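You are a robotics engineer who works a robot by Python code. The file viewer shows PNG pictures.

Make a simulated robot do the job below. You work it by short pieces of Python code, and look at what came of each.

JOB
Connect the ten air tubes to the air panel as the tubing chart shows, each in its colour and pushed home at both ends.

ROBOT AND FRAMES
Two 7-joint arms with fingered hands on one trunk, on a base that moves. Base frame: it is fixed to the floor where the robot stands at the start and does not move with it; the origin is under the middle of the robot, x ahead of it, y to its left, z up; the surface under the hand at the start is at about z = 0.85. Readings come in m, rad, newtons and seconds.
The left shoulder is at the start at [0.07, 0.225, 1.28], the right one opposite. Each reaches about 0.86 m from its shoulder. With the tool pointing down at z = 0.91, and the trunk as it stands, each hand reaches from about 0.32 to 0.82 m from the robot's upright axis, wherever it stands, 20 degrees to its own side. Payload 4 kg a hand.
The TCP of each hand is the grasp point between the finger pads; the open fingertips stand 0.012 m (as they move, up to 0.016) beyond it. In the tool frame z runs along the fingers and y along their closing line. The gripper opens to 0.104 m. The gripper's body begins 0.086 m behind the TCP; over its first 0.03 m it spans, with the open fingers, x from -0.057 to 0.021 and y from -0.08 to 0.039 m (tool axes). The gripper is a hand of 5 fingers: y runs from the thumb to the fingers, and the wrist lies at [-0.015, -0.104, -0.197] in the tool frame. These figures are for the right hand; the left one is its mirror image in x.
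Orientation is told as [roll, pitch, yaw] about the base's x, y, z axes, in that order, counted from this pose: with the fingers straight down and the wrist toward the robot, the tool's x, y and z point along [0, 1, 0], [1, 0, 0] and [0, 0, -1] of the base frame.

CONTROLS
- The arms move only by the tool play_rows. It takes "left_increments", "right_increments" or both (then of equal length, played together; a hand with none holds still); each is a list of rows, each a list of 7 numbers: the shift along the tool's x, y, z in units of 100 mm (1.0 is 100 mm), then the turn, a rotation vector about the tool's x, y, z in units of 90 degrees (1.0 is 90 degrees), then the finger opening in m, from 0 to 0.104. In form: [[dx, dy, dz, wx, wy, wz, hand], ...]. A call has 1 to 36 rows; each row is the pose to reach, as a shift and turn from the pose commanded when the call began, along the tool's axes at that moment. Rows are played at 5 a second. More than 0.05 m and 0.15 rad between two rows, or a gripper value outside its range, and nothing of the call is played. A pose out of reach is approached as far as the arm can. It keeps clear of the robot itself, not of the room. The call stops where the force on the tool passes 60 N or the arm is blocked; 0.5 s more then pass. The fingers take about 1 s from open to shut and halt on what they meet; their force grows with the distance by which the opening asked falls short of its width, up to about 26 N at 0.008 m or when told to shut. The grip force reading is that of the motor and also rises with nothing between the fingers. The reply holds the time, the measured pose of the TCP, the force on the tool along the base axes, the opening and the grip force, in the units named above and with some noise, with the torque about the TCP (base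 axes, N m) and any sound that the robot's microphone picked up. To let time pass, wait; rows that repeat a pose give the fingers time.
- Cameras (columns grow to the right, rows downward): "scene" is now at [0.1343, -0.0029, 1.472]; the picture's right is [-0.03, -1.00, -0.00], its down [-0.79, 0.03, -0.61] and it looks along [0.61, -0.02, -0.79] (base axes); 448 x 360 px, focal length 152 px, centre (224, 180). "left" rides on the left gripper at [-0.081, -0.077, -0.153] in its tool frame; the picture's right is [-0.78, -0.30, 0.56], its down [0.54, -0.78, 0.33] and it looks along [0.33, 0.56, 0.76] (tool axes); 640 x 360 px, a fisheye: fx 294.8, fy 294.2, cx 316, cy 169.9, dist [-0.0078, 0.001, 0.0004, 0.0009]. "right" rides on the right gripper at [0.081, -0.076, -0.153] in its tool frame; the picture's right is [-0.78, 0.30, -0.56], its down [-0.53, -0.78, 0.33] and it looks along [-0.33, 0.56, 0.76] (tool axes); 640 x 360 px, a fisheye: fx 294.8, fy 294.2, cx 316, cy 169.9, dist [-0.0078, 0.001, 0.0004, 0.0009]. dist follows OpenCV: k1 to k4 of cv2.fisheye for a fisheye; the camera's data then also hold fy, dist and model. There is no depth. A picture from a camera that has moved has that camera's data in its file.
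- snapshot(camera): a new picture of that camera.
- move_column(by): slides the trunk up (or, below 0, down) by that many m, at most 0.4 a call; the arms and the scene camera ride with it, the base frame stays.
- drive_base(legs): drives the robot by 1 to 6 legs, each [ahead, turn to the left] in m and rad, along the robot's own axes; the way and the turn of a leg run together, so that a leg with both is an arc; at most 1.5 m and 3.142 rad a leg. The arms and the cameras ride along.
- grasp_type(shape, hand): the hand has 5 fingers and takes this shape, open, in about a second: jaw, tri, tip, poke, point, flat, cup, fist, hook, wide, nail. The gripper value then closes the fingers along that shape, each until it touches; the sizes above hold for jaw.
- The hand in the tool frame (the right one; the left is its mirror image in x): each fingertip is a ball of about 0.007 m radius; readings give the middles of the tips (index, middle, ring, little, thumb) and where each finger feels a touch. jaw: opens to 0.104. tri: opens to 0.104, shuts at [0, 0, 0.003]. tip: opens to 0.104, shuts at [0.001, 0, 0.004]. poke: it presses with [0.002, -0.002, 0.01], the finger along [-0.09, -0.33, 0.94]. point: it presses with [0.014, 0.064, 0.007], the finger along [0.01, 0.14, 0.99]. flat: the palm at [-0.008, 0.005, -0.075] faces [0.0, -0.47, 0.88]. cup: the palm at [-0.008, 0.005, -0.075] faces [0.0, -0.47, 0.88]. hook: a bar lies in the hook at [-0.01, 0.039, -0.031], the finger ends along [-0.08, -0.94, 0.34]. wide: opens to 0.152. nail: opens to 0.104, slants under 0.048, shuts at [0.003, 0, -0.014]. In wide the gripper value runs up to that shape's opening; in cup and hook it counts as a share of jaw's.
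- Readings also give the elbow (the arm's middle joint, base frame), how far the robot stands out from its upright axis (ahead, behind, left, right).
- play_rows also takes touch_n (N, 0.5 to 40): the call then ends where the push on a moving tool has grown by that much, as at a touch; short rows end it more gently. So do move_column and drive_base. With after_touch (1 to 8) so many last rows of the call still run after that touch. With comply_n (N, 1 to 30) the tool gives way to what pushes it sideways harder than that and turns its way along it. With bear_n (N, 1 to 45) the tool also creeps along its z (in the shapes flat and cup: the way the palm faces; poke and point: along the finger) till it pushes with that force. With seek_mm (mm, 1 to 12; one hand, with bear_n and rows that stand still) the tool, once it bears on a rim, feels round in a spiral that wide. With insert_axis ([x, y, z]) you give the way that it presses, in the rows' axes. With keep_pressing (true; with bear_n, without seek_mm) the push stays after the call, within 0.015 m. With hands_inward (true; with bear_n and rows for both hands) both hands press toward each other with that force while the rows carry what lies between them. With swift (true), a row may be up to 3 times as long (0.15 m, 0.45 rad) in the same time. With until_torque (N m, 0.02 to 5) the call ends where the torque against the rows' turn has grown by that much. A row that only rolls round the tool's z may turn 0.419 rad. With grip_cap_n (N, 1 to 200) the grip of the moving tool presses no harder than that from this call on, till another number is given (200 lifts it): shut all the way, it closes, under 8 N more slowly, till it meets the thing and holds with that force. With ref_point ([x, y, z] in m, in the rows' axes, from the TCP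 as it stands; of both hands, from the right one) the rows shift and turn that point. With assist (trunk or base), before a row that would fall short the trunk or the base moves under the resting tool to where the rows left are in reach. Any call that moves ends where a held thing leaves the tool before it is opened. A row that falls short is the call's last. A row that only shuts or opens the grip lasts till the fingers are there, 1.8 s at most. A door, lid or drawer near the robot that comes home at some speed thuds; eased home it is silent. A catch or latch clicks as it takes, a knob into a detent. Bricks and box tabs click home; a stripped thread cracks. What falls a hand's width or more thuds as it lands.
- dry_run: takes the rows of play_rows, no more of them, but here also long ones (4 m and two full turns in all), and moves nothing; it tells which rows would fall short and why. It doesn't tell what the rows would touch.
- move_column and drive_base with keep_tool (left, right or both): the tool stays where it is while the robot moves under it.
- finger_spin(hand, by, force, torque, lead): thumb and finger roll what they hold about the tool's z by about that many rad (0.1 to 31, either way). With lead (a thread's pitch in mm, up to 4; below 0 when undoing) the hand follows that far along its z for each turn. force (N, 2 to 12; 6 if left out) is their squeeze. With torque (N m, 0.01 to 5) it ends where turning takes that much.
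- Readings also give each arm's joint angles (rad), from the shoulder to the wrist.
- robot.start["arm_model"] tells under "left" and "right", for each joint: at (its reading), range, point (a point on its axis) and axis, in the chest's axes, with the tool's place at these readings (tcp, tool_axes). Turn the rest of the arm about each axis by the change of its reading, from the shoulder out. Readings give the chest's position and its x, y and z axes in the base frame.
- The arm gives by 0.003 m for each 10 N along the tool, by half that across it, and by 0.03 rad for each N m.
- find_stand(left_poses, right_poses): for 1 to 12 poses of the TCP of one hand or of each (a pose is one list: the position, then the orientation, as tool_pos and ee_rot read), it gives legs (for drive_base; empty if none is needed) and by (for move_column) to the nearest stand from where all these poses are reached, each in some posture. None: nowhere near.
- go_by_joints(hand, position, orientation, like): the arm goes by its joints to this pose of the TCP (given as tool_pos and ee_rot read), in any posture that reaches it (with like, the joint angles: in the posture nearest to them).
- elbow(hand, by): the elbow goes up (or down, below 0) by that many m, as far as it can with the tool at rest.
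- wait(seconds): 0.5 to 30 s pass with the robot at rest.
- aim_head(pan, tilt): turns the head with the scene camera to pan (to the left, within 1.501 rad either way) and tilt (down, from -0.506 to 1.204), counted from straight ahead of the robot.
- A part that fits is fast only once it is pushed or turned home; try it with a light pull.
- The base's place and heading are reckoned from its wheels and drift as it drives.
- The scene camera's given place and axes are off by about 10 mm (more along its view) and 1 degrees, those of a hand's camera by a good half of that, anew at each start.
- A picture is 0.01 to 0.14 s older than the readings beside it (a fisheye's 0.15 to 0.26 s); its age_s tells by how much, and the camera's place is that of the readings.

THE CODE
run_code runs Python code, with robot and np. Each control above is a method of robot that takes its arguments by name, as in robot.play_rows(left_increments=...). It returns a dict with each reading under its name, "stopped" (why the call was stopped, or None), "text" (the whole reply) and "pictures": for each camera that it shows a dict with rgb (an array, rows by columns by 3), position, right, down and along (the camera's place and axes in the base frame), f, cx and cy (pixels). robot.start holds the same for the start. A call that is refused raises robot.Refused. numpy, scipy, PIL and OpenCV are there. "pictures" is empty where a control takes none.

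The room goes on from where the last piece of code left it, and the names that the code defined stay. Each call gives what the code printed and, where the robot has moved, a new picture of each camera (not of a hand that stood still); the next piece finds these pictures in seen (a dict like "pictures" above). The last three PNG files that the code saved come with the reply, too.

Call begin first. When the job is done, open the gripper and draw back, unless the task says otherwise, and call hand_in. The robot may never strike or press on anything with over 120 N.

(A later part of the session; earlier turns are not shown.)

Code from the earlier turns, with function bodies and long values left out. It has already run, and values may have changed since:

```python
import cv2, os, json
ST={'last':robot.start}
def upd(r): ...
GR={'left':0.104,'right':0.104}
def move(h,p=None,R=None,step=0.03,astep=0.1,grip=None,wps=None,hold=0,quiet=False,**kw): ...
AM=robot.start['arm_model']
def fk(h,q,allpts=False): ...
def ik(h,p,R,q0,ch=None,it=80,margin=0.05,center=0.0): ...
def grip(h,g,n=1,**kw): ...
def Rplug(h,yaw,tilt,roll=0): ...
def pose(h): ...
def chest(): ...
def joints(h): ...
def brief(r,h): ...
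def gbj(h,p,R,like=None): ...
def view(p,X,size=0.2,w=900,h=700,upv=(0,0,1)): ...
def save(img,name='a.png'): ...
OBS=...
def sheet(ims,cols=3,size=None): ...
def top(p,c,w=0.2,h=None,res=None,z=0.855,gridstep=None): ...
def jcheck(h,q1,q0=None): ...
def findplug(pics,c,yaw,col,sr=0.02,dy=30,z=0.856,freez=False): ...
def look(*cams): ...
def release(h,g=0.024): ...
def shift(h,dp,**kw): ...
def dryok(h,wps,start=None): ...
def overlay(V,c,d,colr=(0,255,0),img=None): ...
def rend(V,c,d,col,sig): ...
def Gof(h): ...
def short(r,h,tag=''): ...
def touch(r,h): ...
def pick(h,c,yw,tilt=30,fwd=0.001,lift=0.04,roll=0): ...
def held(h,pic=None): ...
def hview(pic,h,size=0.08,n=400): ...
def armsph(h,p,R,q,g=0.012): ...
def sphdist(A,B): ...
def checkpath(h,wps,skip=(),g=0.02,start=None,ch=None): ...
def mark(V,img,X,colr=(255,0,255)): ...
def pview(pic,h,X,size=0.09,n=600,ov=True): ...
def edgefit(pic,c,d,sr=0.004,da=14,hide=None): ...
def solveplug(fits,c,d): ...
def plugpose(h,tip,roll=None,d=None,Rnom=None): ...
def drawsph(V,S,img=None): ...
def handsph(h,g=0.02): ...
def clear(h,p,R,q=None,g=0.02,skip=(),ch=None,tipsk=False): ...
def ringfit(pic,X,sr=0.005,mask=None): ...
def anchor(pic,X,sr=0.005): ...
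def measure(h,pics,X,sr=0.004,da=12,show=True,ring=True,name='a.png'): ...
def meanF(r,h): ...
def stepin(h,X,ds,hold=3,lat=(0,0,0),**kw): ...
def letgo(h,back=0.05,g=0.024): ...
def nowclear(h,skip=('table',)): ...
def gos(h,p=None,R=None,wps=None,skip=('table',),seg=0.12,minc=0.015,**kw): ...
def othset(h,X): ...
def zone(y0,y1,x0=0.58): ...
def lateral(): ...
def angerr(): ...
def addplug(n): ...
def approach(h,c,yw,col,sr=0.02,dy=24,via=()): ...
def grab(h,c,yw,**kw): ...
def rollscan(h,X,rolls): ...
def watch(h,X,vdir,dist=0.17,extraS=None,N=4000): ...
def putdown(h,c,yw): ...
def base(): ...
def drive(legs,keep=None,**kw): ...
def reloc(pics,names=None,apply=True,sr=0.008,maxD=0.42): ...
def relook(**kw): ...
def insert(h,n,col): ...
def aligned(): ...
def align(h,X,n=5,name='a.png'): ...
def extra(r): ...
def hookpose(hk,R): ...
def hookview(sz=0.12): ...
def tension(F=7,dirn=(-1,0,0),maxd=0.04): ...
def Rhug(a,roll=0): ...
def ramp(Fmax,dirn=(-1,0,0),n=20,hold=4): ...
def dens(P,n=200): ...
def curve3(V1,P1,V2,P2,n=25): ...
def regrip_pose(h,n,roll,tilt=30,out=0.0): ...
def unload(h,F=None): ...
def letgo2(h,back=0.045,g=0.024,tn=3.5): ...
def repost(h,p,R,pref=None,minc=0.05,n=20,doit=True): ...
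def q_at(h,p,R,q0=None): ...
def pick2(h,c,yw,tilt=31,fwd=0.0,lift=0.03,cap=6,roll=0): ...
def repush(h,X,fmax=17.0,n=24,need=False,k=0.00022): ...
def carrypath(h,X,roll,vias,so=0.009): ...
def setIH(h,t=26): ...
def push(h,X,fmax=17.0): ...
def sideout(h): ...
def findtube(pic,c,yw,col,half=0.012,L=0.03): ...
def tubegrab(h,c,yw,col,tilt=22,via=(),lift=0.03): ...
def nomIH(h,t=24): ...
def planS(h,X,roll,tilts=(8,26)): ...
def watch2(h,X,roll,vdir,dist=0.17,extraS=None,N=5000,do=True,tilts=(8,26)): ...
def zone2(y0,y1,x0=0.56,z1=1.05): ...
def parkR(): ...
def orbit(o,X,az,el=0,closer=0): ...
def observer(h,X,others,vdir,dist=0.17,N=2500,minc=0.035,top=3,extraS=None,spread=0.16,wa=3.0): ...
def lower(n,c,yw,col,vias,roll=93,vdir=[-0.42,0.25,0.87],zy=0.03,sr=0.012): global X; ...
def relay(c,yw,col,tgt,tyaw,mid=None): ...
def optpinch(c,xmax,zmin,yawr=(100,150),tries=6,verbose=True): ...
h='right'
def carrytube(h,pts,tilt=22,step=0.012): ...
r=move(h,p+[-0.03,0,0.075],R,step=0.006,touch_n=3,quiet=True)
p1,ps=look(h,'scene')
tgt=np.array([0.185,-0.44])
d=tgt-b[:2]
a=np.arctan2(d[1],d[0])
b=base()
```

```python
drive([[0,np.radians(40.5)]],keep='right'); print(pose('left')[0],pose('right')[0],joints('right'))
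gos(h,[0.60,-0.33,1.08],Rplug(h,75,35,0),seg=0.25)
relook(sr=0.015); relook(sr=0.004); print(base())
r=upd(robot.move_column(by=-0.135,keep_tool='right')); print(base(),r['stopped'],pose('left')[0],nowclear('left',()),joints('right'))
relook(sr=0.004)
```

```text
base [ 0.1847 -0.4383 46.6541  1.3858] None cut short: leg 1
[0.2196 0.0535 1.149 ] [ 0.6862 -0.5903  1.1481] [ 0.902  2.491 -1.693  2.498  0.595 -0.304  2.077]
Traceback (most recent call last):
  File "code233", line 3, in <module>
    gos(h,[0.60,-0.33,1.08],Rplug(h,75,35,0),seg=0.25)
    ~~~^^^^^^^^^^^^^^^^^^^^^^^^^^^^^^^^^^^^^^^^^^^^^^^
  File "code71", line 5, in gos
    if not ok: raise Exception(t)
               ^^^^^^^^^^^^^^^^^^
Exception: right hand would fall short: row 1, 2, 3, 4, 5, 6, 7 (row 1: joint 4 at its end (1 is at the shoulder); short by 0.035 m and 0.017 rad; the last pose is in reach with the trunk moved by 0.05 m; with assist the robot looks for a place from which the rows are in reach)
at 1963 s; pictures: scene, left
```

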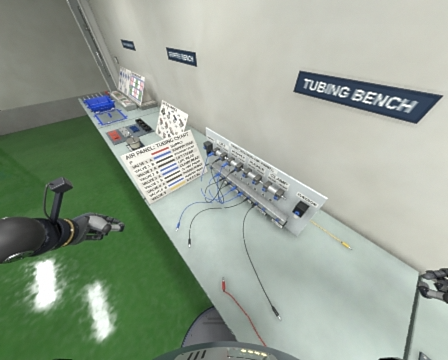

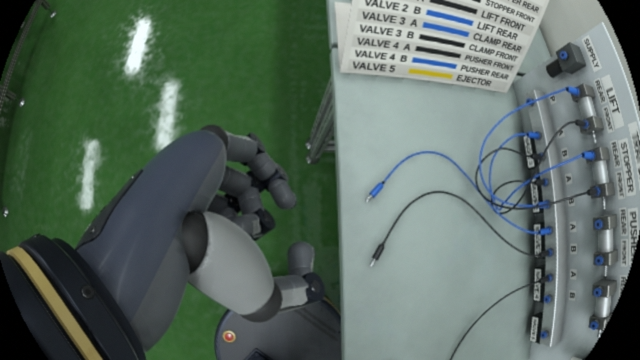

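```python
W_=[([0.78,-0.56,1.07],Rplug(h,85,30,0)),([0.85,-0.55,1.05],Rplug(h,105,30,0))]; print(dryok(h,W_),checkpath(h,W_))
gos(h,wps=W_,seg=0.25); print(joints(h))
drive([[0,np.radians(60-base()[2])]],keep='right')
W_=[([0.30,0.0,1.14],Rplug('left',-10,35,25)),([0.50,-0.13,1.10],Rplug('left',-20,35,30))]; print(dryok('left',W_),checkpath('left',W_))
```

```text
(True, 'every row is in reach') ((0.123, 'wall', 6), 0.0, array([ 0.69,  1.85, -1.53,  1.74,  0.57,  0.15,  1.76]))
[ 0.784  1.848 -1.599  1.737  0.34   0.148  1.962]
base [ 0.1857 -0.4381 59.8086  1.3896] None 
(True, 'every row is in reach') ((0.204, 'c_clampR', 2), 0.0217, array([ 0.97,  0.3 , -1.28,  1.91,  0.82, -1.37,  1.98]))
at 1968 s; pictures: scene, right, left
```

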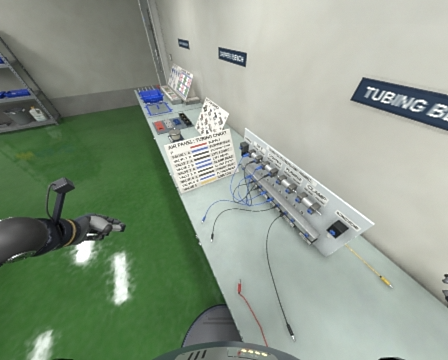

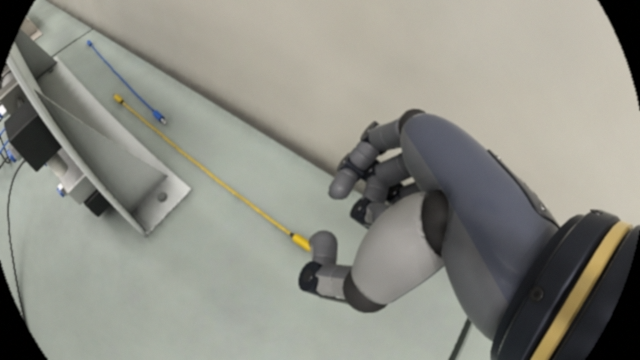

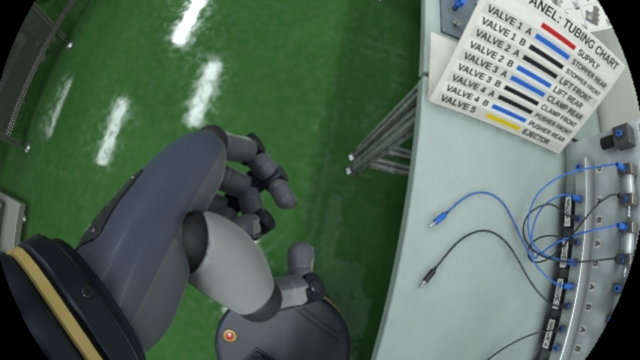

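```python
gos('left',wps=W_,seg=0.25)
r=upd(robot.move_column(by=-0.135,keep_tool='both')); print(base(),r['stopped'],pose('left')[0],pose('right')[0],nowclear('left',()),nowclear('right',()),joints('right'))
relook(sr=0.015); relook(sr=0.004); print(base())
p1=look(h); im=top(p1,[0.90,-0.2],0.8,0.32,0.0006,z=0.855,gridstep=0.05); save(im,'a.png')
```

```text
ik warn 0.0225 [ 1.01  1.42 -1.25  2.45  0.96 -1.05  2.13]
[ 0.1836 -0.4382 59.7976  1.2538] None [ 0.4994 -0.1297  1.0981] [ 0.8502 -0.5527  1.05  ] (0.204, 'c_clampR', 2) (0.122, 'wall', 6) [ 0.674  2.365 -1.614  1.855  0.408  0.401  2.08 ]
reloc [ 0.0087 -0.0096 -0.0209] n 3 err px 0.1
reloc [ 0.0005 -0.0001  0.0011] n 4 err px 0.08
[ 0.1831 -0.4392 60.9286  1.2538]
at 1977 s; pictures: scene, left, a.png
```

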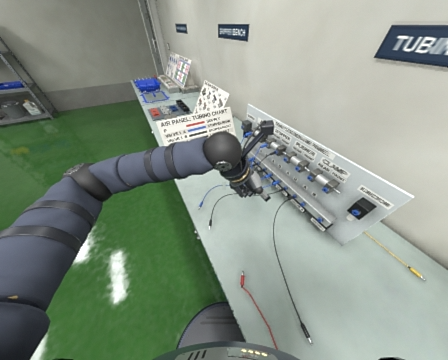

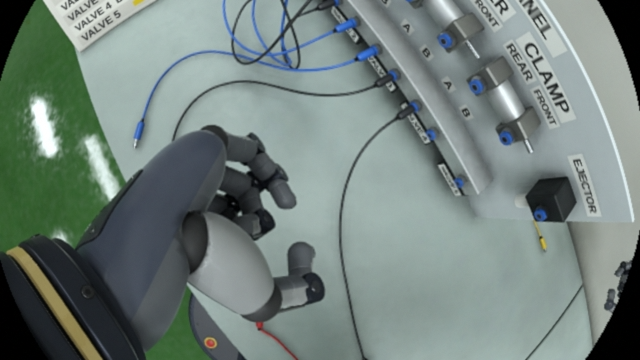

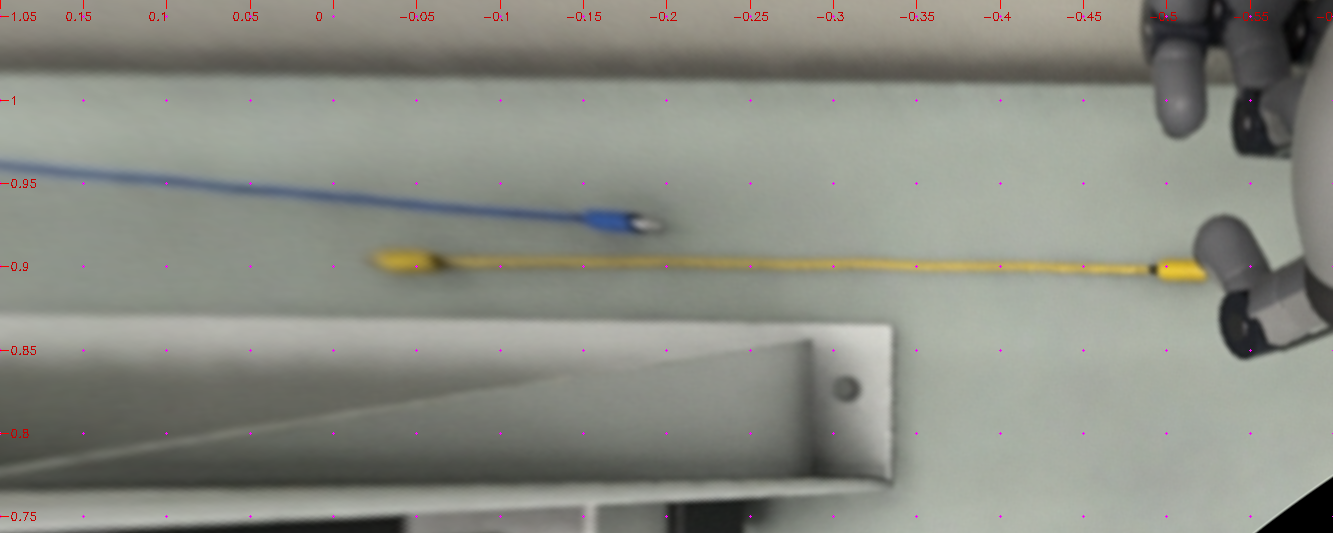

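```python
cB=np.array([0.927,-0.170,0.856])
for ypr in ((121,33,4),(115,33,4),(128,30,2)):
    R=Rplug(h,*ypr); p=cB-R@Gof(h); print(ypr)
    for q3 in (-2.2,-1.9,-1.6,-1.3,-1.0,-0.6,-0.2):
        q,e=ik(h,p,R,np.array([-q3*0.6,1.2,q3,1.0,0,0.4,2.4]),it=80,center=0.0)
        c_,Cm=chest(); el=fk(h,q,True)[2][3]@Cm.T+c_
        print('  ',q.round(2),round(e,4),el.round(2),clear(h,p,R,q,0.02,('table',)))
R=Rplug(h,121,33,4); p=cB-R@Gof(h)
W_=[([0.915,-0.42,0.98],Rplug(h,115,33,4)),(p+[0,-0.05,0.05],R),(p+[0,0,0.02],R),(p,R)]; print(dryok(h,W_),checkpath(h,W_,('table',)))
```

```text
(121, 33, 4)
   [ 1.37  1.09 -2.2   1.03  0.06  0.24  2.57] 0.0002 [ 0.74 -0.49  1.21] (0.015, 'pbase', 14)
   [ 1.32  1.11 -2.11  1.03 -0.11  0.24  2.69] 0.0 [ 0.74 -0.49  1.2 ] (0.015, 'pbase', 14)
   [ 1.26  1.12 -2.01  1.03 -0.28  0.25  2.81] 0.0 [ 0.74 -0.5   1.2 ] (0.015, 'pbase', 14)
   [ 1.2   1.13 -1.9   1.03 -0.43  0.26  2.92] 0.0002 [ 0.74 -0.5   1.19] (0.015, 'pbase', 14)
   [ 1.18  1.13 -1.87  1.03 -0.48  0.26  2.95] 0.0002 [ 0.74 -0.5   1.19] (0.015, 'pbase', 14)
   [ 1.18  1.13 -1.87  1.03 -0.48  0.26  2.95] 0.0002 [ 0.74 -0.5   1.19] (0.015, 'pbase', 14)
   [ 1.18  1.13 -1.87  1.03 -0.48  0.26  2.95] 0.0002 [ 0.74 -0.5   1.19] (0.015, 'pbase', 14)
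(115, 33, 4)
   [ 1.41  1.11 -2.25  1.12  0.05  0.11  2.66] 0.0 [ 0.74 -0.49  1.22] (0.007, 'gusR1', 19)
   [ 1.39  1.11 -2.22  1.12 -0.08  0.11  2.77] 0.0 [ 0.74 -0.49  1.21] (0.007, 'gusR1', 19)
   [ 1.37  1.12 -2.18  1.12 -0.2   0.11  2.88] 0.0 [ 0.74 -0.49  1.21] (0.007, 'gusR1', 19)
   [ 1.35  1.12 -2.15  1.12 -0.29  0.12  2.95] 0.0002 [ 0.74 -0.5   1.21] (0.007, 'gusR1', 19)
   [ 1.35  1.12 -2.15  1.12 -0.29  0.12  2.95] 0.0001 [ 0.74 -0.5   1.21] (0.007, 'gusR1', 19)
   [ 1.35  1.12 -2.15  1.12 -0.29  0.12  2.95] 0.0001 [ 0.74 -0.5   1.21] (0.007, 'gusR1', 19)
   [ 1.35  1.12 -2.15  1.12 -0.29  0.12  2.95] 0.0002 [ 0.74 -0.5   1.21] (0.007, 'gusR1', 19)
(128, 30, 2)
   [ 1.35  1.08 -2.18  0.98  0.02  0.32  2.47] 0.0002 [ 0.74 -0.48  1.21] (0.017, 'pbase', 14)
   [ 1.29  1.1  -2.06  0.98 -0.14  0.32  2.58] 0.0001 [ 0.74 -0.49  1.2 ] (0.017, 'pbase', 14)
   [ 1.22  1.11 -1.93  0.98 -0.31  0.33  2.69] 0.0 [ 0.74 -0.49  1.19] (0.017, 'pbase', 14)
   [ 1.15  1.12 -1.8   0.98 -0.47  0.35  2.79] 0.0 [ 0.74 -0.5   1.18] (0.017, 'pbase', 14)
   [ 1.07  1.12 -1.67  0.98 -0.61  0.37  2.87] 0.0 [ 0.73 -0.51  1.18] (0.017, 'pbase', 14)
   [ 0.99  1.13 -1.52  0.98 -0.76  0.39  2.95] 0.0002 [ 0.73 -0.51  1.17] (0.017, 'pbase', 14)
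   [ 0.99  1.13 -1.52  0.98 -0.76  0.39  2.95] 0.0002 [ 0.73 -0.51  1.17] (0.017, 'pbase', 14)
(False, 'right hand would fall short: row 9, 10, 11, 12 (row 9: joint 1 at its end (1 is at the shoulder); short by 0.01 m and 0.0 rad; another posture of the arm reaches the last pose; with assist the robot looks for a place from which the rows are in reach)') ((0.015, 'pbase', 14), 0.203, array([-1.1 ,  2.29,  0.02,  1.17,  1.45,  0.48,  1.69]))
at 1977 s; pictures: scene
```

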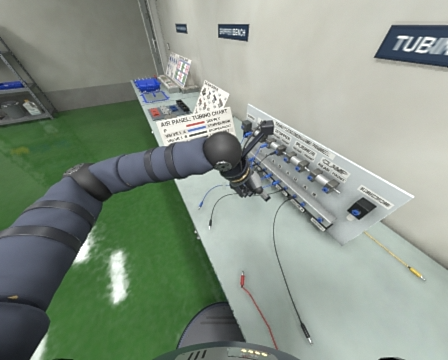

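```python
R=Rplug(h,128,30,2); p=cB-R@Gof(h); q=np.array([1.29,1.1,-2.06,0.98,-0.14,0.32,2.58]); QS=[]
for dp in ([0,0,0],[0,0,0.02],[0,-0.05,0.05],[0,-0.10,0.07],[-0.005,-0.15,0.08],[-0.01,-0.20,0.09],[-0.01,-0.27,0.10],[-0.02,-0.35,0.11]):
    q,e=ik(h,p+dp,R,q,it=80,center=0.0); c_,Cm=chest(); el=fk(h,q,True)[2][3]@Cm.T+c_; QS.append((p+dp,q))
    print((p+dp).round(3),q.round(2),round(e,4),el.round(2),clear(h,p+dp,R,q,0.02,('table',)),jcheck(h,q)[0])
print(joints(h))
```

```text
[ 0.924 -0.166  0.843] [ 1.29  1.1  -2.06  0.98 -0.14  0.33  2.58] 0.0 [ 0.74 -0.49  1.2 ] (0.017, 'pbase', 14) (-0.01, 'table', 2)
[ 0.924 -0.166  0.863] [ 1.39  1.12 -2.14  1.04 -0.19  0.32  2.65] 0.0 [ 0.74 -0.49  1.21] (0.024, 'pbase', 14) (-0.001, 'table', 0)
[ 0.924 -0.216  0.893] [ 1.56  1.29 -2.26  1.2  -0.3   0.33  2.7 ] 0.0 [ 0.74 -0.55  1.24] (0.025, 'wall', 7) (0.011, 'gusR0', 14)
[ 0.924 -0.266  0.913] [ 1.73  1.44 -2.35  1.29 -0.46  0.39  2.76] 0.0 [ 0.73 -0.59  1.25] (0.025, 'wall', 7) (0.023, 'gusR0', 14)
[ 0.919 -0.316  0.923] [ 1.85  1.61 -2.37  1.36 -0.66  0.47  2.83] 0.0 [ 0.7  -0.64  1.24] (0.03, 'wall', 7) (0.03, 'wall', 7)
[ 0.914 -0.366  0.933] [ 1.89  1.77 -2.3   1.4  -0.83  0.59  2.87] 0.0001 [ 0.68 -0.69  1.22] (0.035, 'wall', 7) (0.035, 'wall', 7)
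[ 0.914 -0.436  0.943] [ 1.9   1.93 -2.19  1.37 -0.88  0.76  2.79] 0.0 [ 0.64 -0.72  1.21] (0.035, 'wall', 7) (0.035, 'wall', 7)
[ 0.904 -0.516  0.953] [ 1.89  2.08 -2.07  1.32 -0.9   0.94  2.67] 0.0 [ 0.61 -0.75  1.2 ] (0.045, 'wall', 7) (0.045, 'wall', 7)
[ 0.675  2.363 -1.616  1.855  0.408  0.401  2.079]
at 1977 s; pictures: none, as the robot has not moved
```

```python
gbj(h,QS[-1][0],R,QS[-1][1]); print(nowclear(h,()))
W_=[(x[0],R) for x in QS[-2::-1]]; print(dryok(h,W_))
```

```text
right t 1980.4 pos [ 0.9047 -0.517   0.9524] rpy [30.3  2.1 38. ] F [ 0.2  0.6 -0.7] gap 0.0232 gf 0.0 q [ 1.88  2.08 -2.07  1.32 -0.9   0.93  2.67] stop None 
(0.043, 'wall', 7)
(True, 'every row is in reach')
at 1980 s; pictures: scene, right
```

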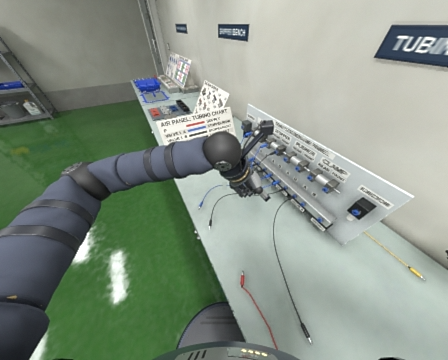

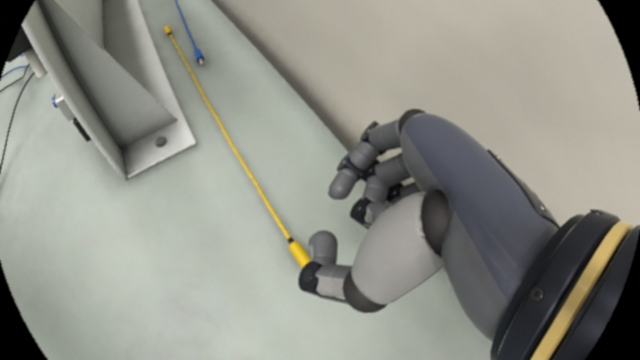

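```python
upd(robot.aim_head(pan=-1.0,tilt=0.6))
for x in QS[-2:1:-1]:
    r=move(h,x[0],R,step=0.01,touch_n=4,quiet=True); nc=nowclear(h,('table',)); print(pose(h)[0].round(3),joints(h).round(2),nc,r['stopped'],extra(r))
    if r['stopped'] or nc[0]<0.015: break
a=look(h); c,yw,s,ims=findplug(a,cB,-95,'blue',sr=0.015); save(np.hstack([top(a,c,0.2,0.2,0.0005,gridstep=0.02),ims[0]]),'a.png')
```

```text
[ 0.912 -0.436  0.942] [ 1.76  1.91 -2.12  1.39 -0.78  0.71  2.74] (0.036, 'wall', 7) None 
[ 0.915 -0.367  0.934] [ 1.7   1.74 -2.19  1.4  -0.68  0.53  2.77] (0.034, 'wall', 7) None 
[ 0.919 -0.315  0.92 ] [ 1.66  1.59 -2.23  1.35 -0.57  0.44  2.77] (0.029, 'wall', 7) None 
[ 0.923 -0.268  0.912] [ 1.6   1.45 -2.23  1.29 -0.48  0.38  2.77] (0.025, 'wall', 7) None 
[ 0.924 -0.216  0.894] [ 1.5   1.3  -2.17  1.2  -0.4   0.33  2.77] (0.025, 'wall', 7) None 
plug blue [ 0.9284 -0.1663  0.856 ] -95.1 ncc 0.954
at 1998 s; pictures: scene, right, a.png
```

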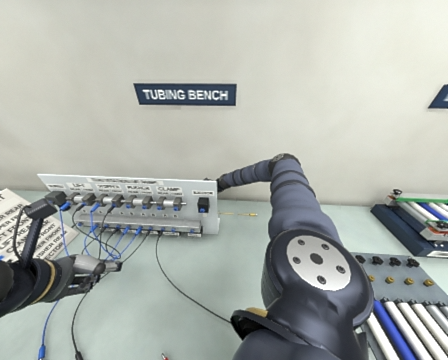

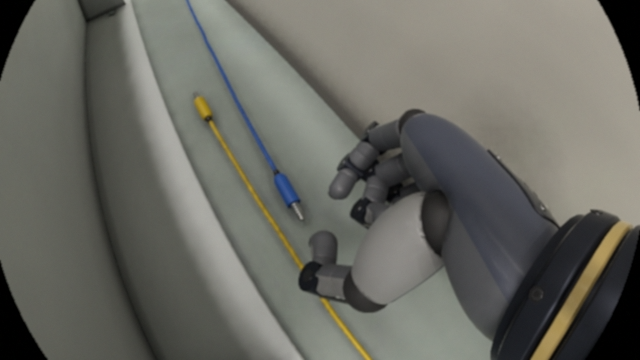

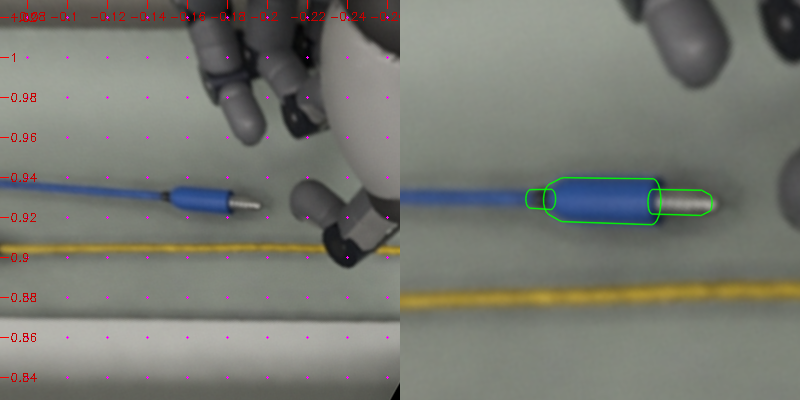

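```python
grip(h,0.02,2); grip(h,0.023,3)
cc=c+[0.0005,-0.002,0]; Rg=Rplug(h,121,33,3); pg=cc-Rg@Gof(h)
print(dryok(h,[(pg+[0,0,0.02],Rg),(pg,Rg)]),clear(h,pg,Rg,ik(h,pg,Rg,joints(h),it=50)[0],0.023,('table',)))
r=move(h,pg+[0,0,0.02],Rg,step=0.008,astep=0.04,touch_n=4,quiet=True); print(nowclear(h),r['stopped'],joints(h))
if not r['stopped']:
    r=move(h,pg+[0,0,-0.003],Rg,step=0.002,touch_n=2.5,quiet=True); short(r,h,'down')
    a=look(h); save(view(a,cc,0.1,600,500)['rgb'],'a.png')
```

```text
(True, 'every row is in reach') (0.015, 'pbase', 14)
(0.022, 'pbase', 14) None [ 1.346  1.141 -2.086  1.084 -0.251  0.229  2.806]
down G [ 0.9288 -0.1678  0.8584] F [0.  0.2 1.3] gap 0.0224 gf 0.1 touch  [[-0.003, 0.0226, -0.0079], -] STOP stopped in row 12 (right hand): the force on the tool changed by as mu
at 2006 s; pictures: scene, right, a.png
```

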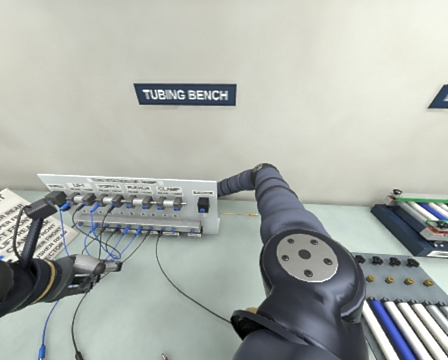

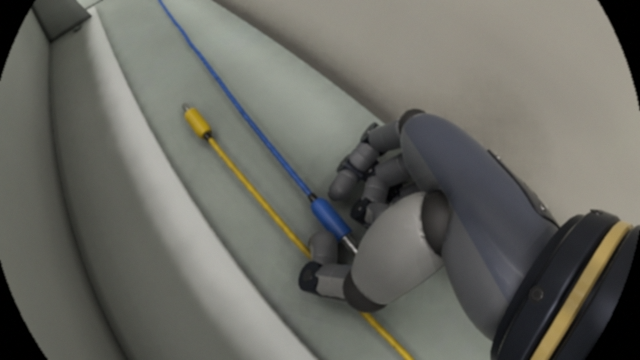

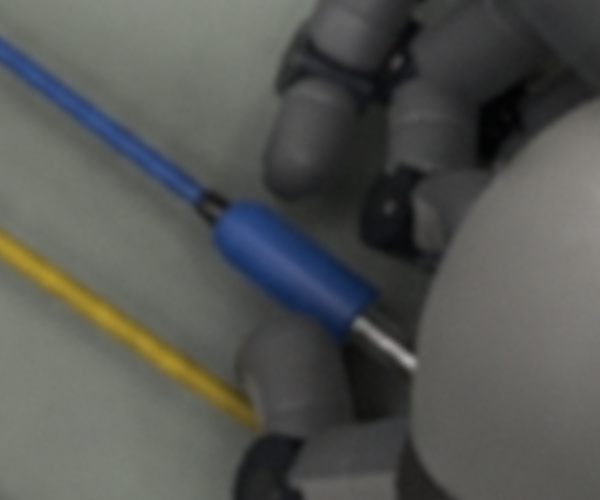

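```python
r=upd(robot.play_rows(right_increments=[[0,0,0,0,0,0,0.0]]*3,grip_cap_n=5,bear_n=3)); GR[h]=0.0; short(r,h,'shut')
p,R=pose(h); r=move(h,p+[0,0,0.008],R,step=0.004,quiet=True); short(r,h,'8mm')
r=move(h,p+[0.005,-0.01,0.025],R,step=0.008,quiet=True); short(r,h,'lift')
a=look(h); save(view(a,pose(h)[0]+R@Gof(h),0.1,600,500)['rgb'],'a.png')
```

```text
shut G [ 0.927  -0.1677  0.8581] F [0.8 0.2 2.6] gap 0.007 gf 4.2 touch  [[0.0053, 0.0055, -0.0095], [-0.0346, 0.0191, -0.0297], [0.0008, -0.007, -0.0143]] 
8mm G [ 0.9277 -0.1669  0.8634] F [ 0.7  0.  -0.7] gap 0.006 gf 3.0 touch  [[0.006, 0.0037, -0.0091], [0.0009, -0.0074, -0.0126]] 
lift G [ 0.9322 -0.1778  0.8851] F [0.4 0.8 0.1] gap 0.0061 gf 3.3 touch  [[0.0051, 0.0042, -0.0091], [0.0013, -0.0072, -0.0131]]
at 2010 s; pictures: scene, right, a.png
```

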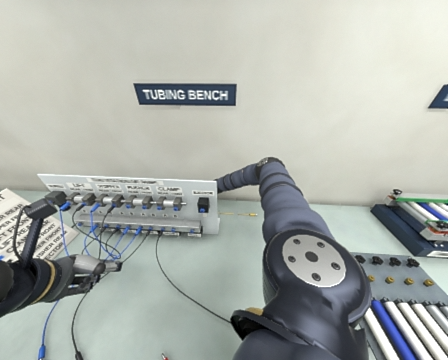

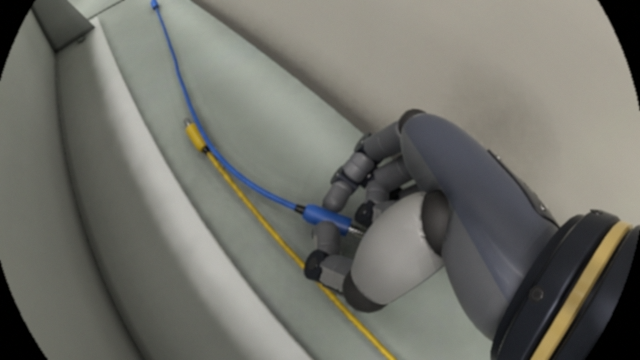

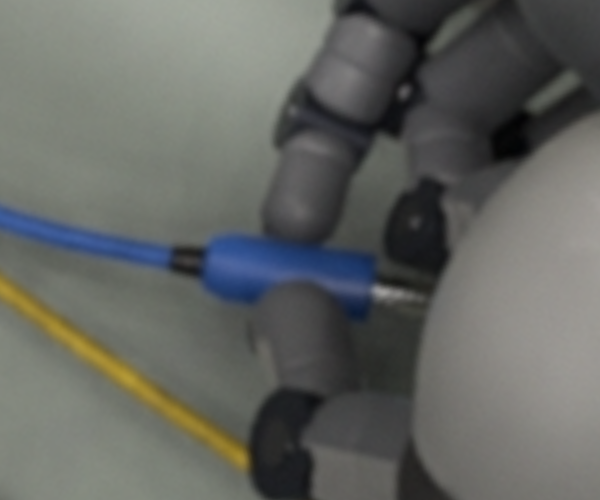

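```python
G=Gof(h); W_=[]
for g_,yw_ in (([0.935,-0.27,0.915],121),([0.935,-0.40,0.94],118),([0.945,-0.54,0.97],108),([0.945,-0.68,1.0],98)):
    R_=Rplug(h,yw_,31,2); W_.append((np.array(g_)-R_@G,R_))
print(dryok(h,W_))
if dryok(h,W_)[0]:
  for w in W_:
    r=move(h,*w,step=0.012,astep=0.05,touch_n=4,quiet=True); nc=nowclear(h,('table',)); print(pose(h)[0].round(3),joints(h).round(2),nc,r['stopped'],extra(r),r['right_finger_gap'])
    if r['stopped'] or nc[0]<0.012: break
a=look(h); save(top(a,[0.90,-0.3],0.8,0.32,0.0007,z=0.855,gridstep=0.05),'a.png')
```

```text
(True, 'every row is in reach')
[ 0.932 -0.267  0.901] [ 1.63  1.44 -2.29  1.32 -0.48  0.26  2.88] (0.023, 'wall', 7) None  0.0061
[ 0.931 -0.395  0.927] [ 1.54  1.77 -2.12  1.4  -0.58  0.42  2.8 ] (0.025, 'wall', 7) None  0.006
[ 0.944 -0.537  0.957] [ 1.48  2.01 -2.04  1.34 -0.47  0.53  2.66] (0.024, 'wall', 6) None  0.006
[ 0.943 -0.673  0.985] [ 1.48  2.17 -2.02  1.15 -0.41  0.71  2.6 ] (0.031, 'wall', 4) None  0.006
at 2033 s; pictures: scene, right, a.png
```

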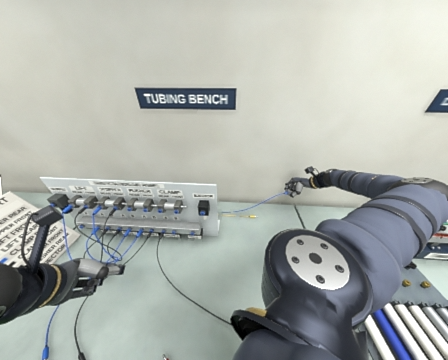

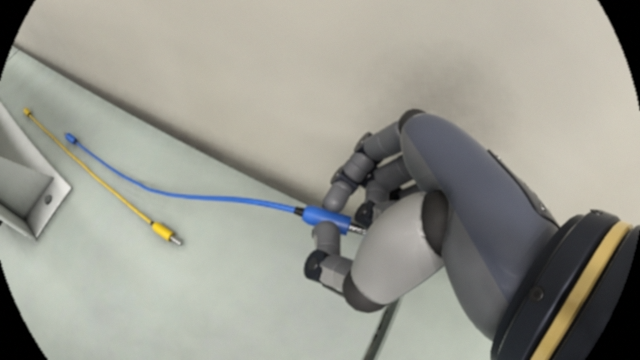

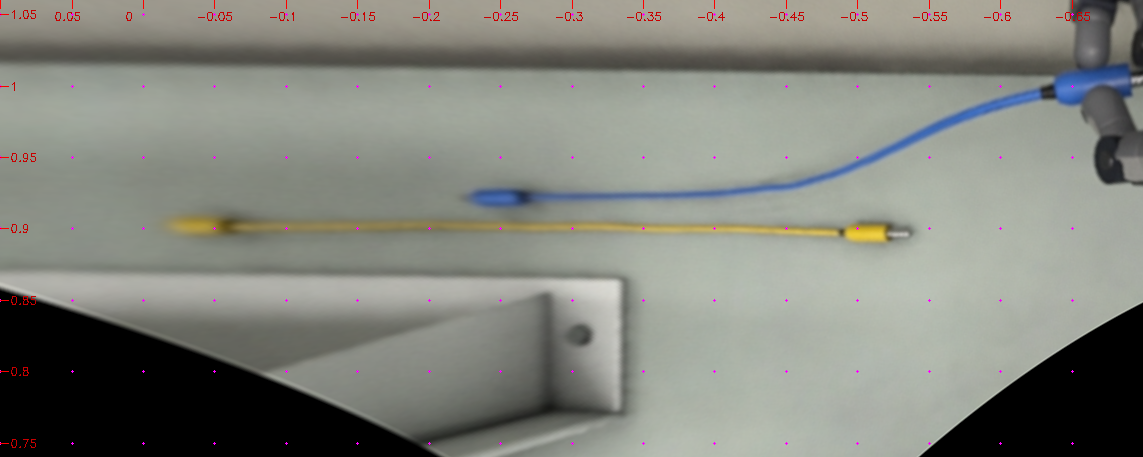

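```python
r=upd(robot.move_column(by=0.25)); print(base(),r['stopped'],extra(r),pose(h)[0],r['right_finger_gap'])
a=look('scene'); save(view(a,[0.92,-0.55,1.0],0.7,700,600)['rgb'],'a.png')
```

```text
[ 0.1853 -0.4393 60.9286  1.4466] None right hand out of reach, approached as far as the arm can: row 1 [ 0.9437 -0.6728  1.1594] 0.006
at 2036 s; pictures: scene, right, left, a.png
```

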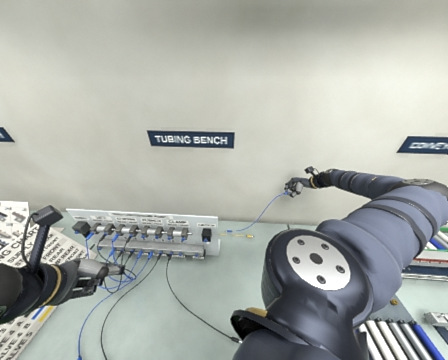

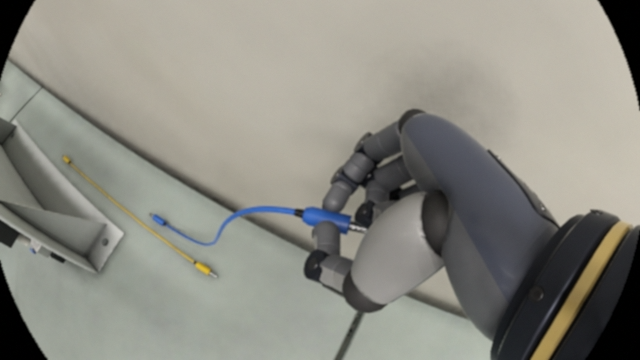

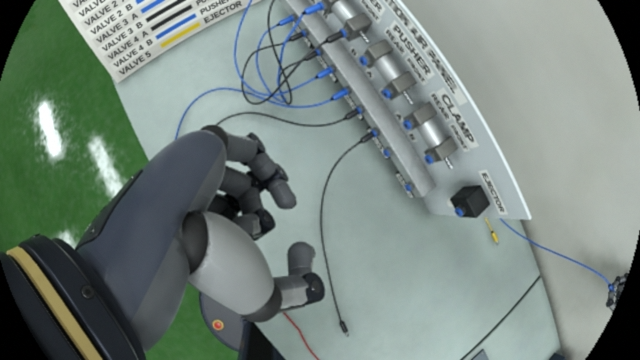

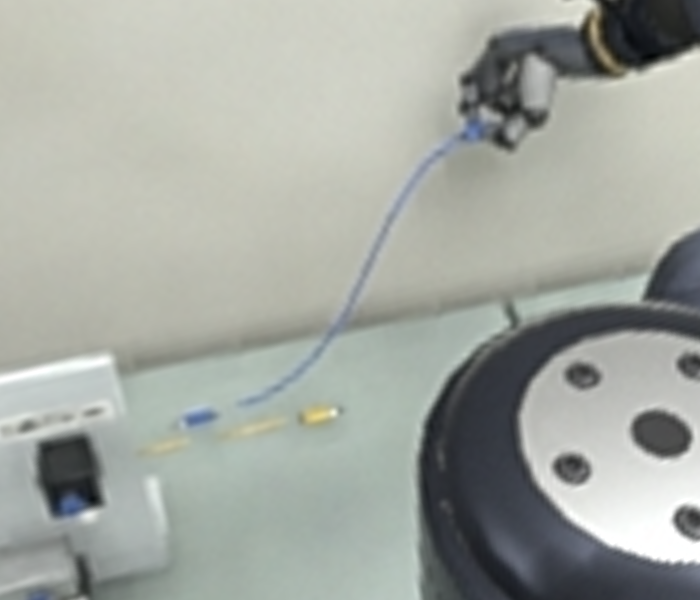

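```python
print(joints(h),joints('left'))
r=drive([[0,np.radians(-35)]],keep='right'); print(joints(h),pose(h)[0],nowclear(h),nowclear('left'),pose('left')[0])
for g_,ypr in (([0.91,-0.60,1.37],(90,30,0)),([0.91,-0.60,1.37],(90,40,-20)),([0.91,-0.60,1.37],(70,45,0)),([0.88,-0.60,1.36],(90,20,0))):
    R_=Rplug(h,*ypr); W_=[(np.array(g_)-R_@G,R_)]; print(ypr,dryok(h,W_),checkpath(h,W_))
```

```text
[ 1.494  2.171 -2.012  1.155 -0.438  0.714  2.611] [ 1.339  0.304 -1.297  1.967  1.145 -1.41   2.122]
base [ 0.1838 -0.4404 26.2292  1.4443] None 
[ 1.424  1.325 -1.789  1.136 -0.799  0.607  3.028] [ 0.9447 -0.6687  1.1594] (0.03, 'wall', 4) (0.143, 'panel', 2) [ 0.6177 -0.3556  1.2728]
(90, 30, 0) (False, 'right hand would fall short: row 1, 2, 3, 4, 5 (row 1: joint 3, 7 at its end (1 is at the shoulder); short by 0.006 m and 0.0 rad; another posture of the arm reaches the last pose; with assist the robot looks for a place from which the rows are in reach)') ((0.035, 'wall', 4), 0.3186, array([ 2.63,  1.25, -2.52,  1.56, -1.38,  0.76,  2.95]))
(90, 40, -20) (False, 'right hand would fall short: row 2, 3, 4, 5 (row 2: joint 3, 7 at its end (1 is at the shoulder); short by 0.023 m and 0.035 rad; another posture of the arm reaches the last pose; with assist the robot looks for a place from which the rows are in reach)') ((0.037, 'wall', 4), 0.2873, array([ 2.39,  1.56, -2.33,  1.71, -1.6 ,  0.44,  2.95]))
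(70, 45, 0) (False, 'right hand would fall short: row 1, 2, 3, 4, 5 (row 1: joint 3, 7 at its end (1 is at the shoulder); short by 0.012 m and 0.035 rad; another posture of the arm reaches the last pose; with assist the robot looks for a place from which the rows are in reach)') ((0.036, 'wall', 4), 0.4792, array([ 2.17,  1.44, -2.01,  1.66, -1.78,  0.79,  2.95]))
(90, 20, 0) (False, 'right hand would fall short: row 1, 2, 3, 4, 5 (row 1: joint 3, 7 at its end (1 is at the shoulder); short by 0.013 m and 0.017 rad; another posture of the arm reaches the last pose; with assist the robot looks for a place from which the rows are in reach)') ((0.04, 'wall', 4), 0.3285, array([ 2.47,  1.33, -2.34,  1.66, -1.6 ,  0.97,  2.95]))
at 2043 s; pictures: scene, right, left
```

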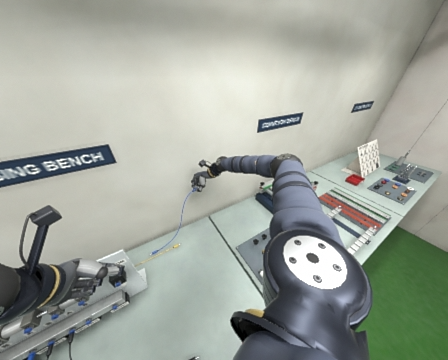

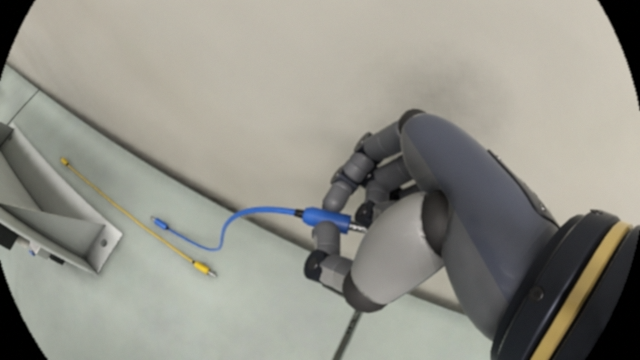

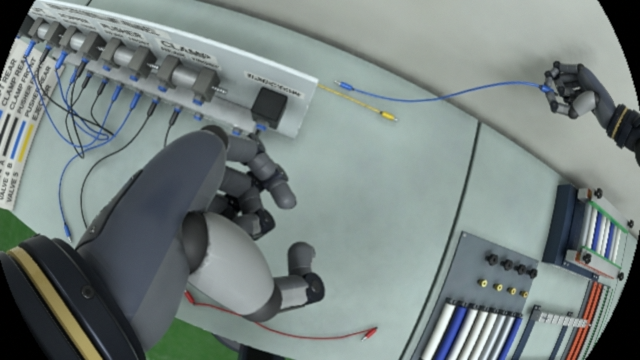

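```python
import inspect
pics=look('scene','left','right')
save(cv2.resize(pics[0]['rgb'],None,fx=2.5,fy=2.5,interpolation=cv2.INTER_CUBIC),'a.png')
save(sheet(pics[1:],1),'b.png')
save(top(pics[1],[0.7,-0.45],0.8,0.7,0.001,gridstep=0.05),'c.png')
brief(ST['last'],'right'); brief(ST['last'],'left'); print(base(),chest()[0]); print(list(OBS))
print(AM['right']['range'])
```

```text
right t 2043.0 pos [ 0.9447 -0.6685  1.1594] rpy [31.1  2.1  7.9] F [-0.7 -0.1 -1. ] gap 0.006 gf 3.2 q [ 1.42  1.32 -1.79  1.14 -0.8   0.61  3.03] stop None 
left t 2043.0 pos [ 0.6177 -0.3555  1.2728] rpy [-35.   30.2  36.3] F [-1.2 -0.4  1.1] gap 0.0243 gf 0.1 q [ 1.34  0.3  -1.3   1.96  1.15 -1.41  2.12] stop None 
[ 0.1838 -0.4403 26.2453  1.4443] [ 0.1838 -0.4403  1.4443]
['table', 'wall', 'panel', 'cyl', 'man', 'conv', 'conv2', 'grp', 'chart2', 'chart10', 'chart11', 'chart12', 'chart13', 'chart14', 'chart15', 'pbase', 'gusL0', 'gusR0', 'gusL1', 'gusR1', 'gusL2', 'gusR2', 'gusL3', 'gusR3', 'supb', 'ejb', 'c_supply', 'c_liftR', 'c_liftF', 'c_stopR', 'c_stopF', 'c_pushR', 'c_pushF', 'c_clampR', 'c_clampF', 'c_ejector', 'c_P', 'c_v1A', 'c_v1B', 'c_v2A', 'c_v2B', 'c_v3A', 'c_v3B', 'c_v4A', 'c_v4B', 'c_v5', 'p_v1A', 'p_stopR', 'p_v1B', 'p_v2A', 'p_v2B', 'p_liftR', 'p_liftF', 'p_stopF', 'p_v3A', 'p_v3B', 'p_v4A']
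[[-1.15192, 2.96706], [-0.40143, 2.56563], [-2.56563, 2.56563], [0.03491, 2.51327], [-2.86234, 2.86234], [-2.00713, 2.00713], [-3.00197, 3.00197]]
at 2043 s; pictures: scene, a.png, b.png, c.png
```

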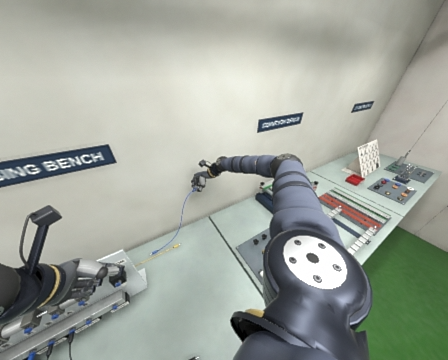

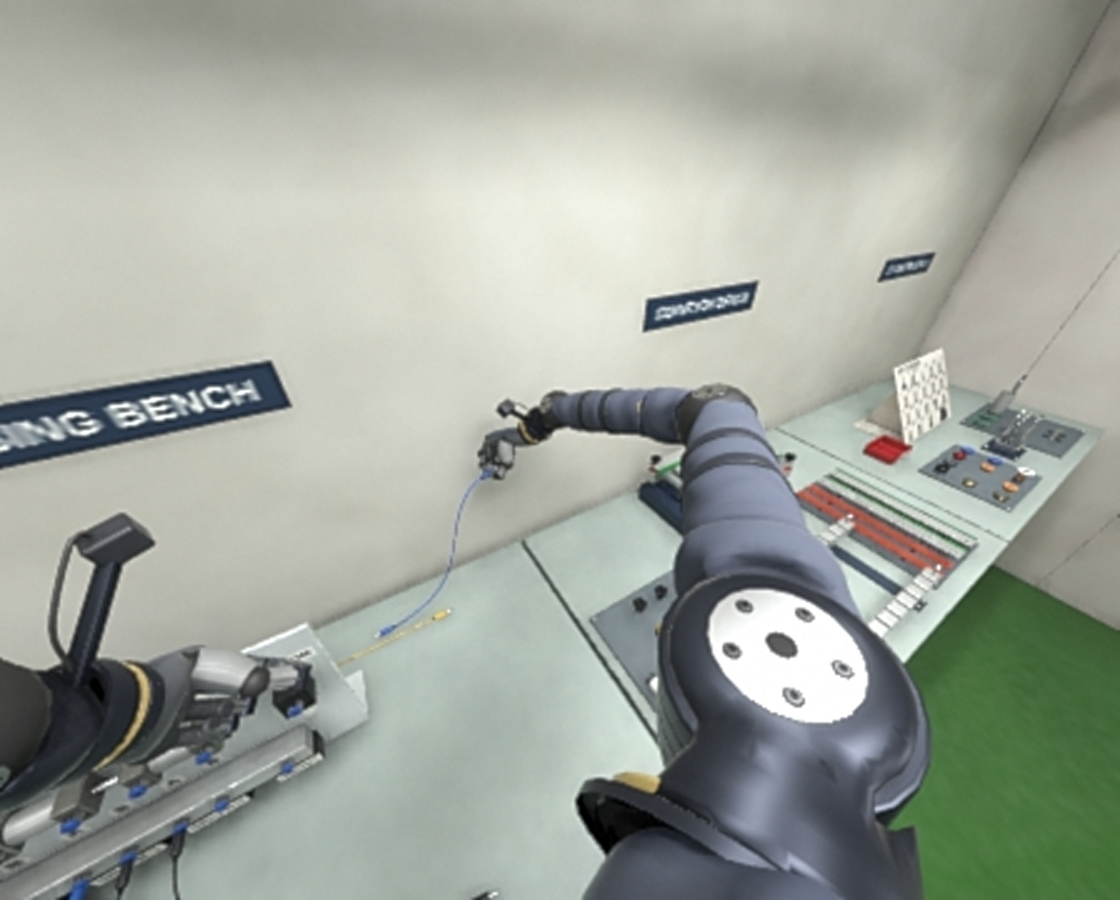

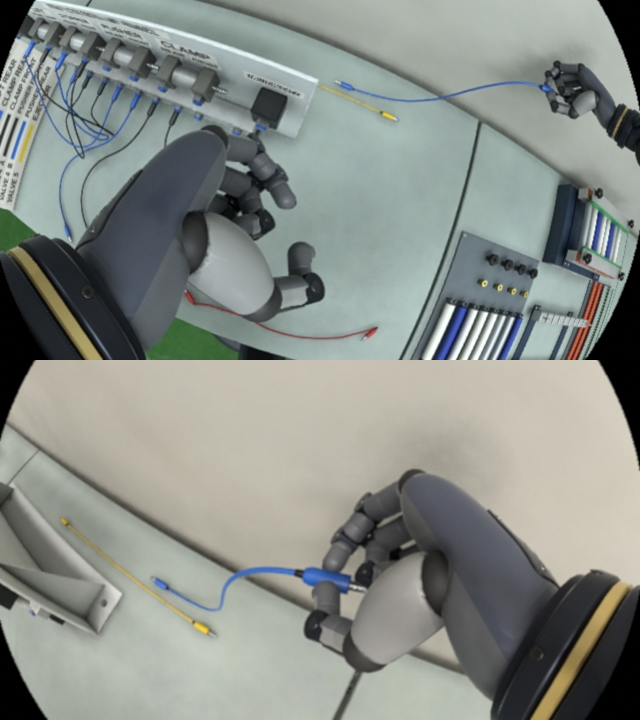

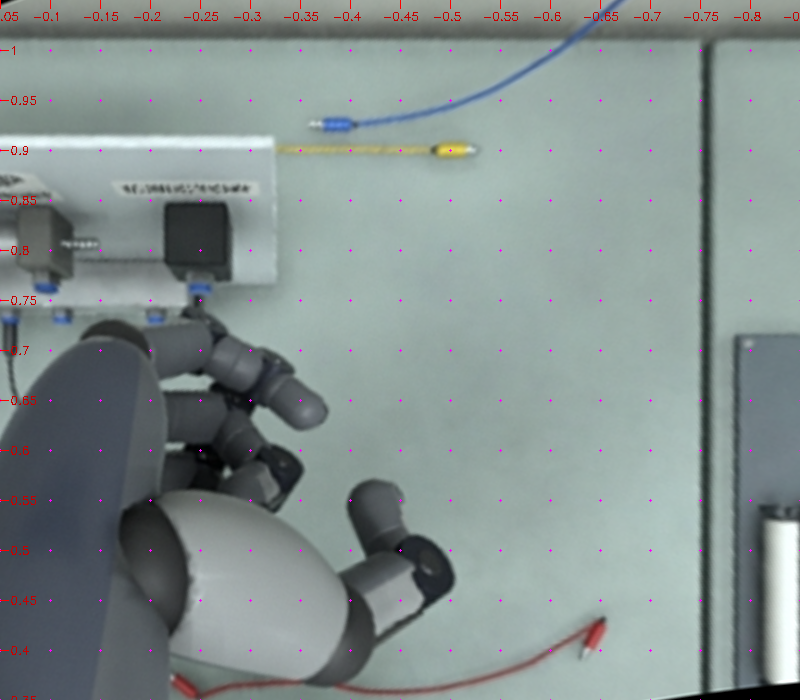

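```python
h='right'; p0,R0=pose(h)
for yaw,tilt,roll in [(98,31,0),(98,15,0),(80,15,0),(80,0,0),(80,15,-20),(80,15,20),(65,15,0),(65,0,0),(100,0,0),(110,15,0),(80,31,-20),(80,31,20)]:
    for pt in [(0.86,-0.60,1.26)]:
        W_=[(np.array([0.92,-0.65,1.19]),R0),(np.array(pt),Rplug(h,yaw,tilt,roll))]
        ok,t=dryok(h,W_); print(yaw,tilt,roll,pt,ok,t[:150] if not ok else '',checkpath(h,W_))
```

```text
98 31 0 (0.86, -0.6, 1.26) False right hand would fall short: row 1, 2, 3, 4, 5, 6, 7 (row 1: joint 7 at its end (1 is at the shoulder); short by 0.01 m and 0.122 rad; another posture ((0.029, 'wall', 4), 0.2355, array([ 2.42,  1.52, -2.51,  1.7 , -1.4 ,  0.67,  2.95]))
98 15 0 (0.86, -0.6, 1.26) False right hand would fall short: row 1, 2, 3, 4, 5, 6, 7 (row 1: joint 7 at its end (1 is at the shoulder); short by 0.01 m and 0.122 rad; another posture ((0.029, 'wall', 4), 0.2998, array([ 2.13,  1.43, -2.15,  1.76, -1.74,  0.88,  2.95]))
80 15 0 (0.86, -0.6, 1.26) False right hand would fall short: row 1, 2, 3, 4, 5, 6, 7 (row 1: joint 7 at its end (1 is at the shoulder); short by 0.01 m and 0.122 rad; another posture ((0.029, 'wall', 4), 0.43, array([ 1.6 ,  1.38, -1.53,  1.8 , -2.03,  1.13,  2.95]))
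80 0 0 (0.86, -0.6, 1.26) False right hand would fall short: row 1, 2, 3, 4, 5, 6, 7, 8, 9 (row 1: joint 7 at its end (1 is at the shoulder); short by 0.01 m and 0.122 rad; another p ((0.029, 'wall', 4), 0.384, array([ 0.62,  0.72, -0.01,  1.82, -2.76,  1.89,  2.95]))
80 15 -20 (0.86, -0.6, 1.26) False right hand would fall short: row 1, 2, 3, 4, 5, 6, 7, 8, 9 (row 1: joint 7 at its end (1 is at the shoulder); short by 0.01 m and 0.122 rad; another p ((0.029, 'wall', 4), 0.5115, array([ 1.22,  1.43, -1.2 ,  2.05, -2.53,  1.11,  2.95]))
80 15 20 (0.86, -0.6, 1.26) False right hand would fall short: row 1, 2, 3, 4, 5, 6, 7, 8 (row 1: joint 7 at its end (1 is at the shoulder); short by 0.01 m and 0.122 rad; another post ((0.029, 'wall', 4), 0.3936, array([ 2.43,  1.07, -2.52,  1.54, -1.39,  0.96,  2.95]))
65 15 0 (0.86, -0.6, 1.26) False right hand would fall short: row 1, 2, 3, 4, 5, 6, 7, 8, 9 (row 1: joint 7 at its end (1 is at the shoulder); short by 0.01 m and 0.122 rad; another p ((0.029, 'wall', 4), 0.4693, array([ 0.7 ,  1.07, -0.32,  1.81, -2.43,  1.63,  2.95]))
65 0 0 (0.86, -0.6, 1.26) False right hand would fall short: row 1, 2, 3, 4, 5, 6, 7, 8, 9, 10 (row 1: joint 7 at its end (1 is at the shoulder); short by 0.01 m and 0.122 rad; anoth ((0.029, 'wall', 4), 0.4187, array([ 0.57,  0.27,  0.26,  2.04, -2.81,  1.93,  2.95]))
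100 0 0 (0.86, -0.6, 1.26) False right hand would fall short: row 1, 2, 3, 4, 5, 6, 7, 8 (row 1: joint 7 at its end (1 is at the shoulder); short by 0.01 m and 0.122 rad; another post ((0.029, 'wall', 4), 0.3045, array([ 1.64,  1.36, -1.58,  1.8 , -2.  ,  1.15,  2.95]))
110 15 0 (0.86, -0.6, 1.26) False right hand would fall short: row 1, 2, 3, 4, 5, 6, 7 (row 1: joint 7 at its end (1 is at the shoulder); short by 0.01 m and 0.122 rad; another posture ((0.029, 'wall', 4), 0.1884, array([ 2.44,  1.4 , -2.52,  1.7 , -1.47,  0.76,  2.95]))
80 31 -20 (0.86, -0.6, 1.26) False right hand would fall short: row 1, 2, 3, 4, 5, 6, 7, 8 (row 1: joint 7 at its end (1 is at the shoulder); short by 0.01 m and 0.122 rad; another post ((0.029, 'wall', 4), 0.5208, array([ 2.41,  1.59, -2.42,  2.03, -2.39,  0.75,  2.95]))
80 31 20 (0.86, -0.6, 1.26) False right hand would fall short: row 1, 2, 3, 4, 5, 6, 7, 8 (row 1: joint 7 at its end (1 is at the shoulder); short by 0.01 m and 0.122 rad; another post ((0.029, 'wall', 4), 0.4012, array([ 2.48,  1.27, -2.52,  1.59, -1.37,  0.84,  2.95]))
at 2043 s; pictures: scene
```

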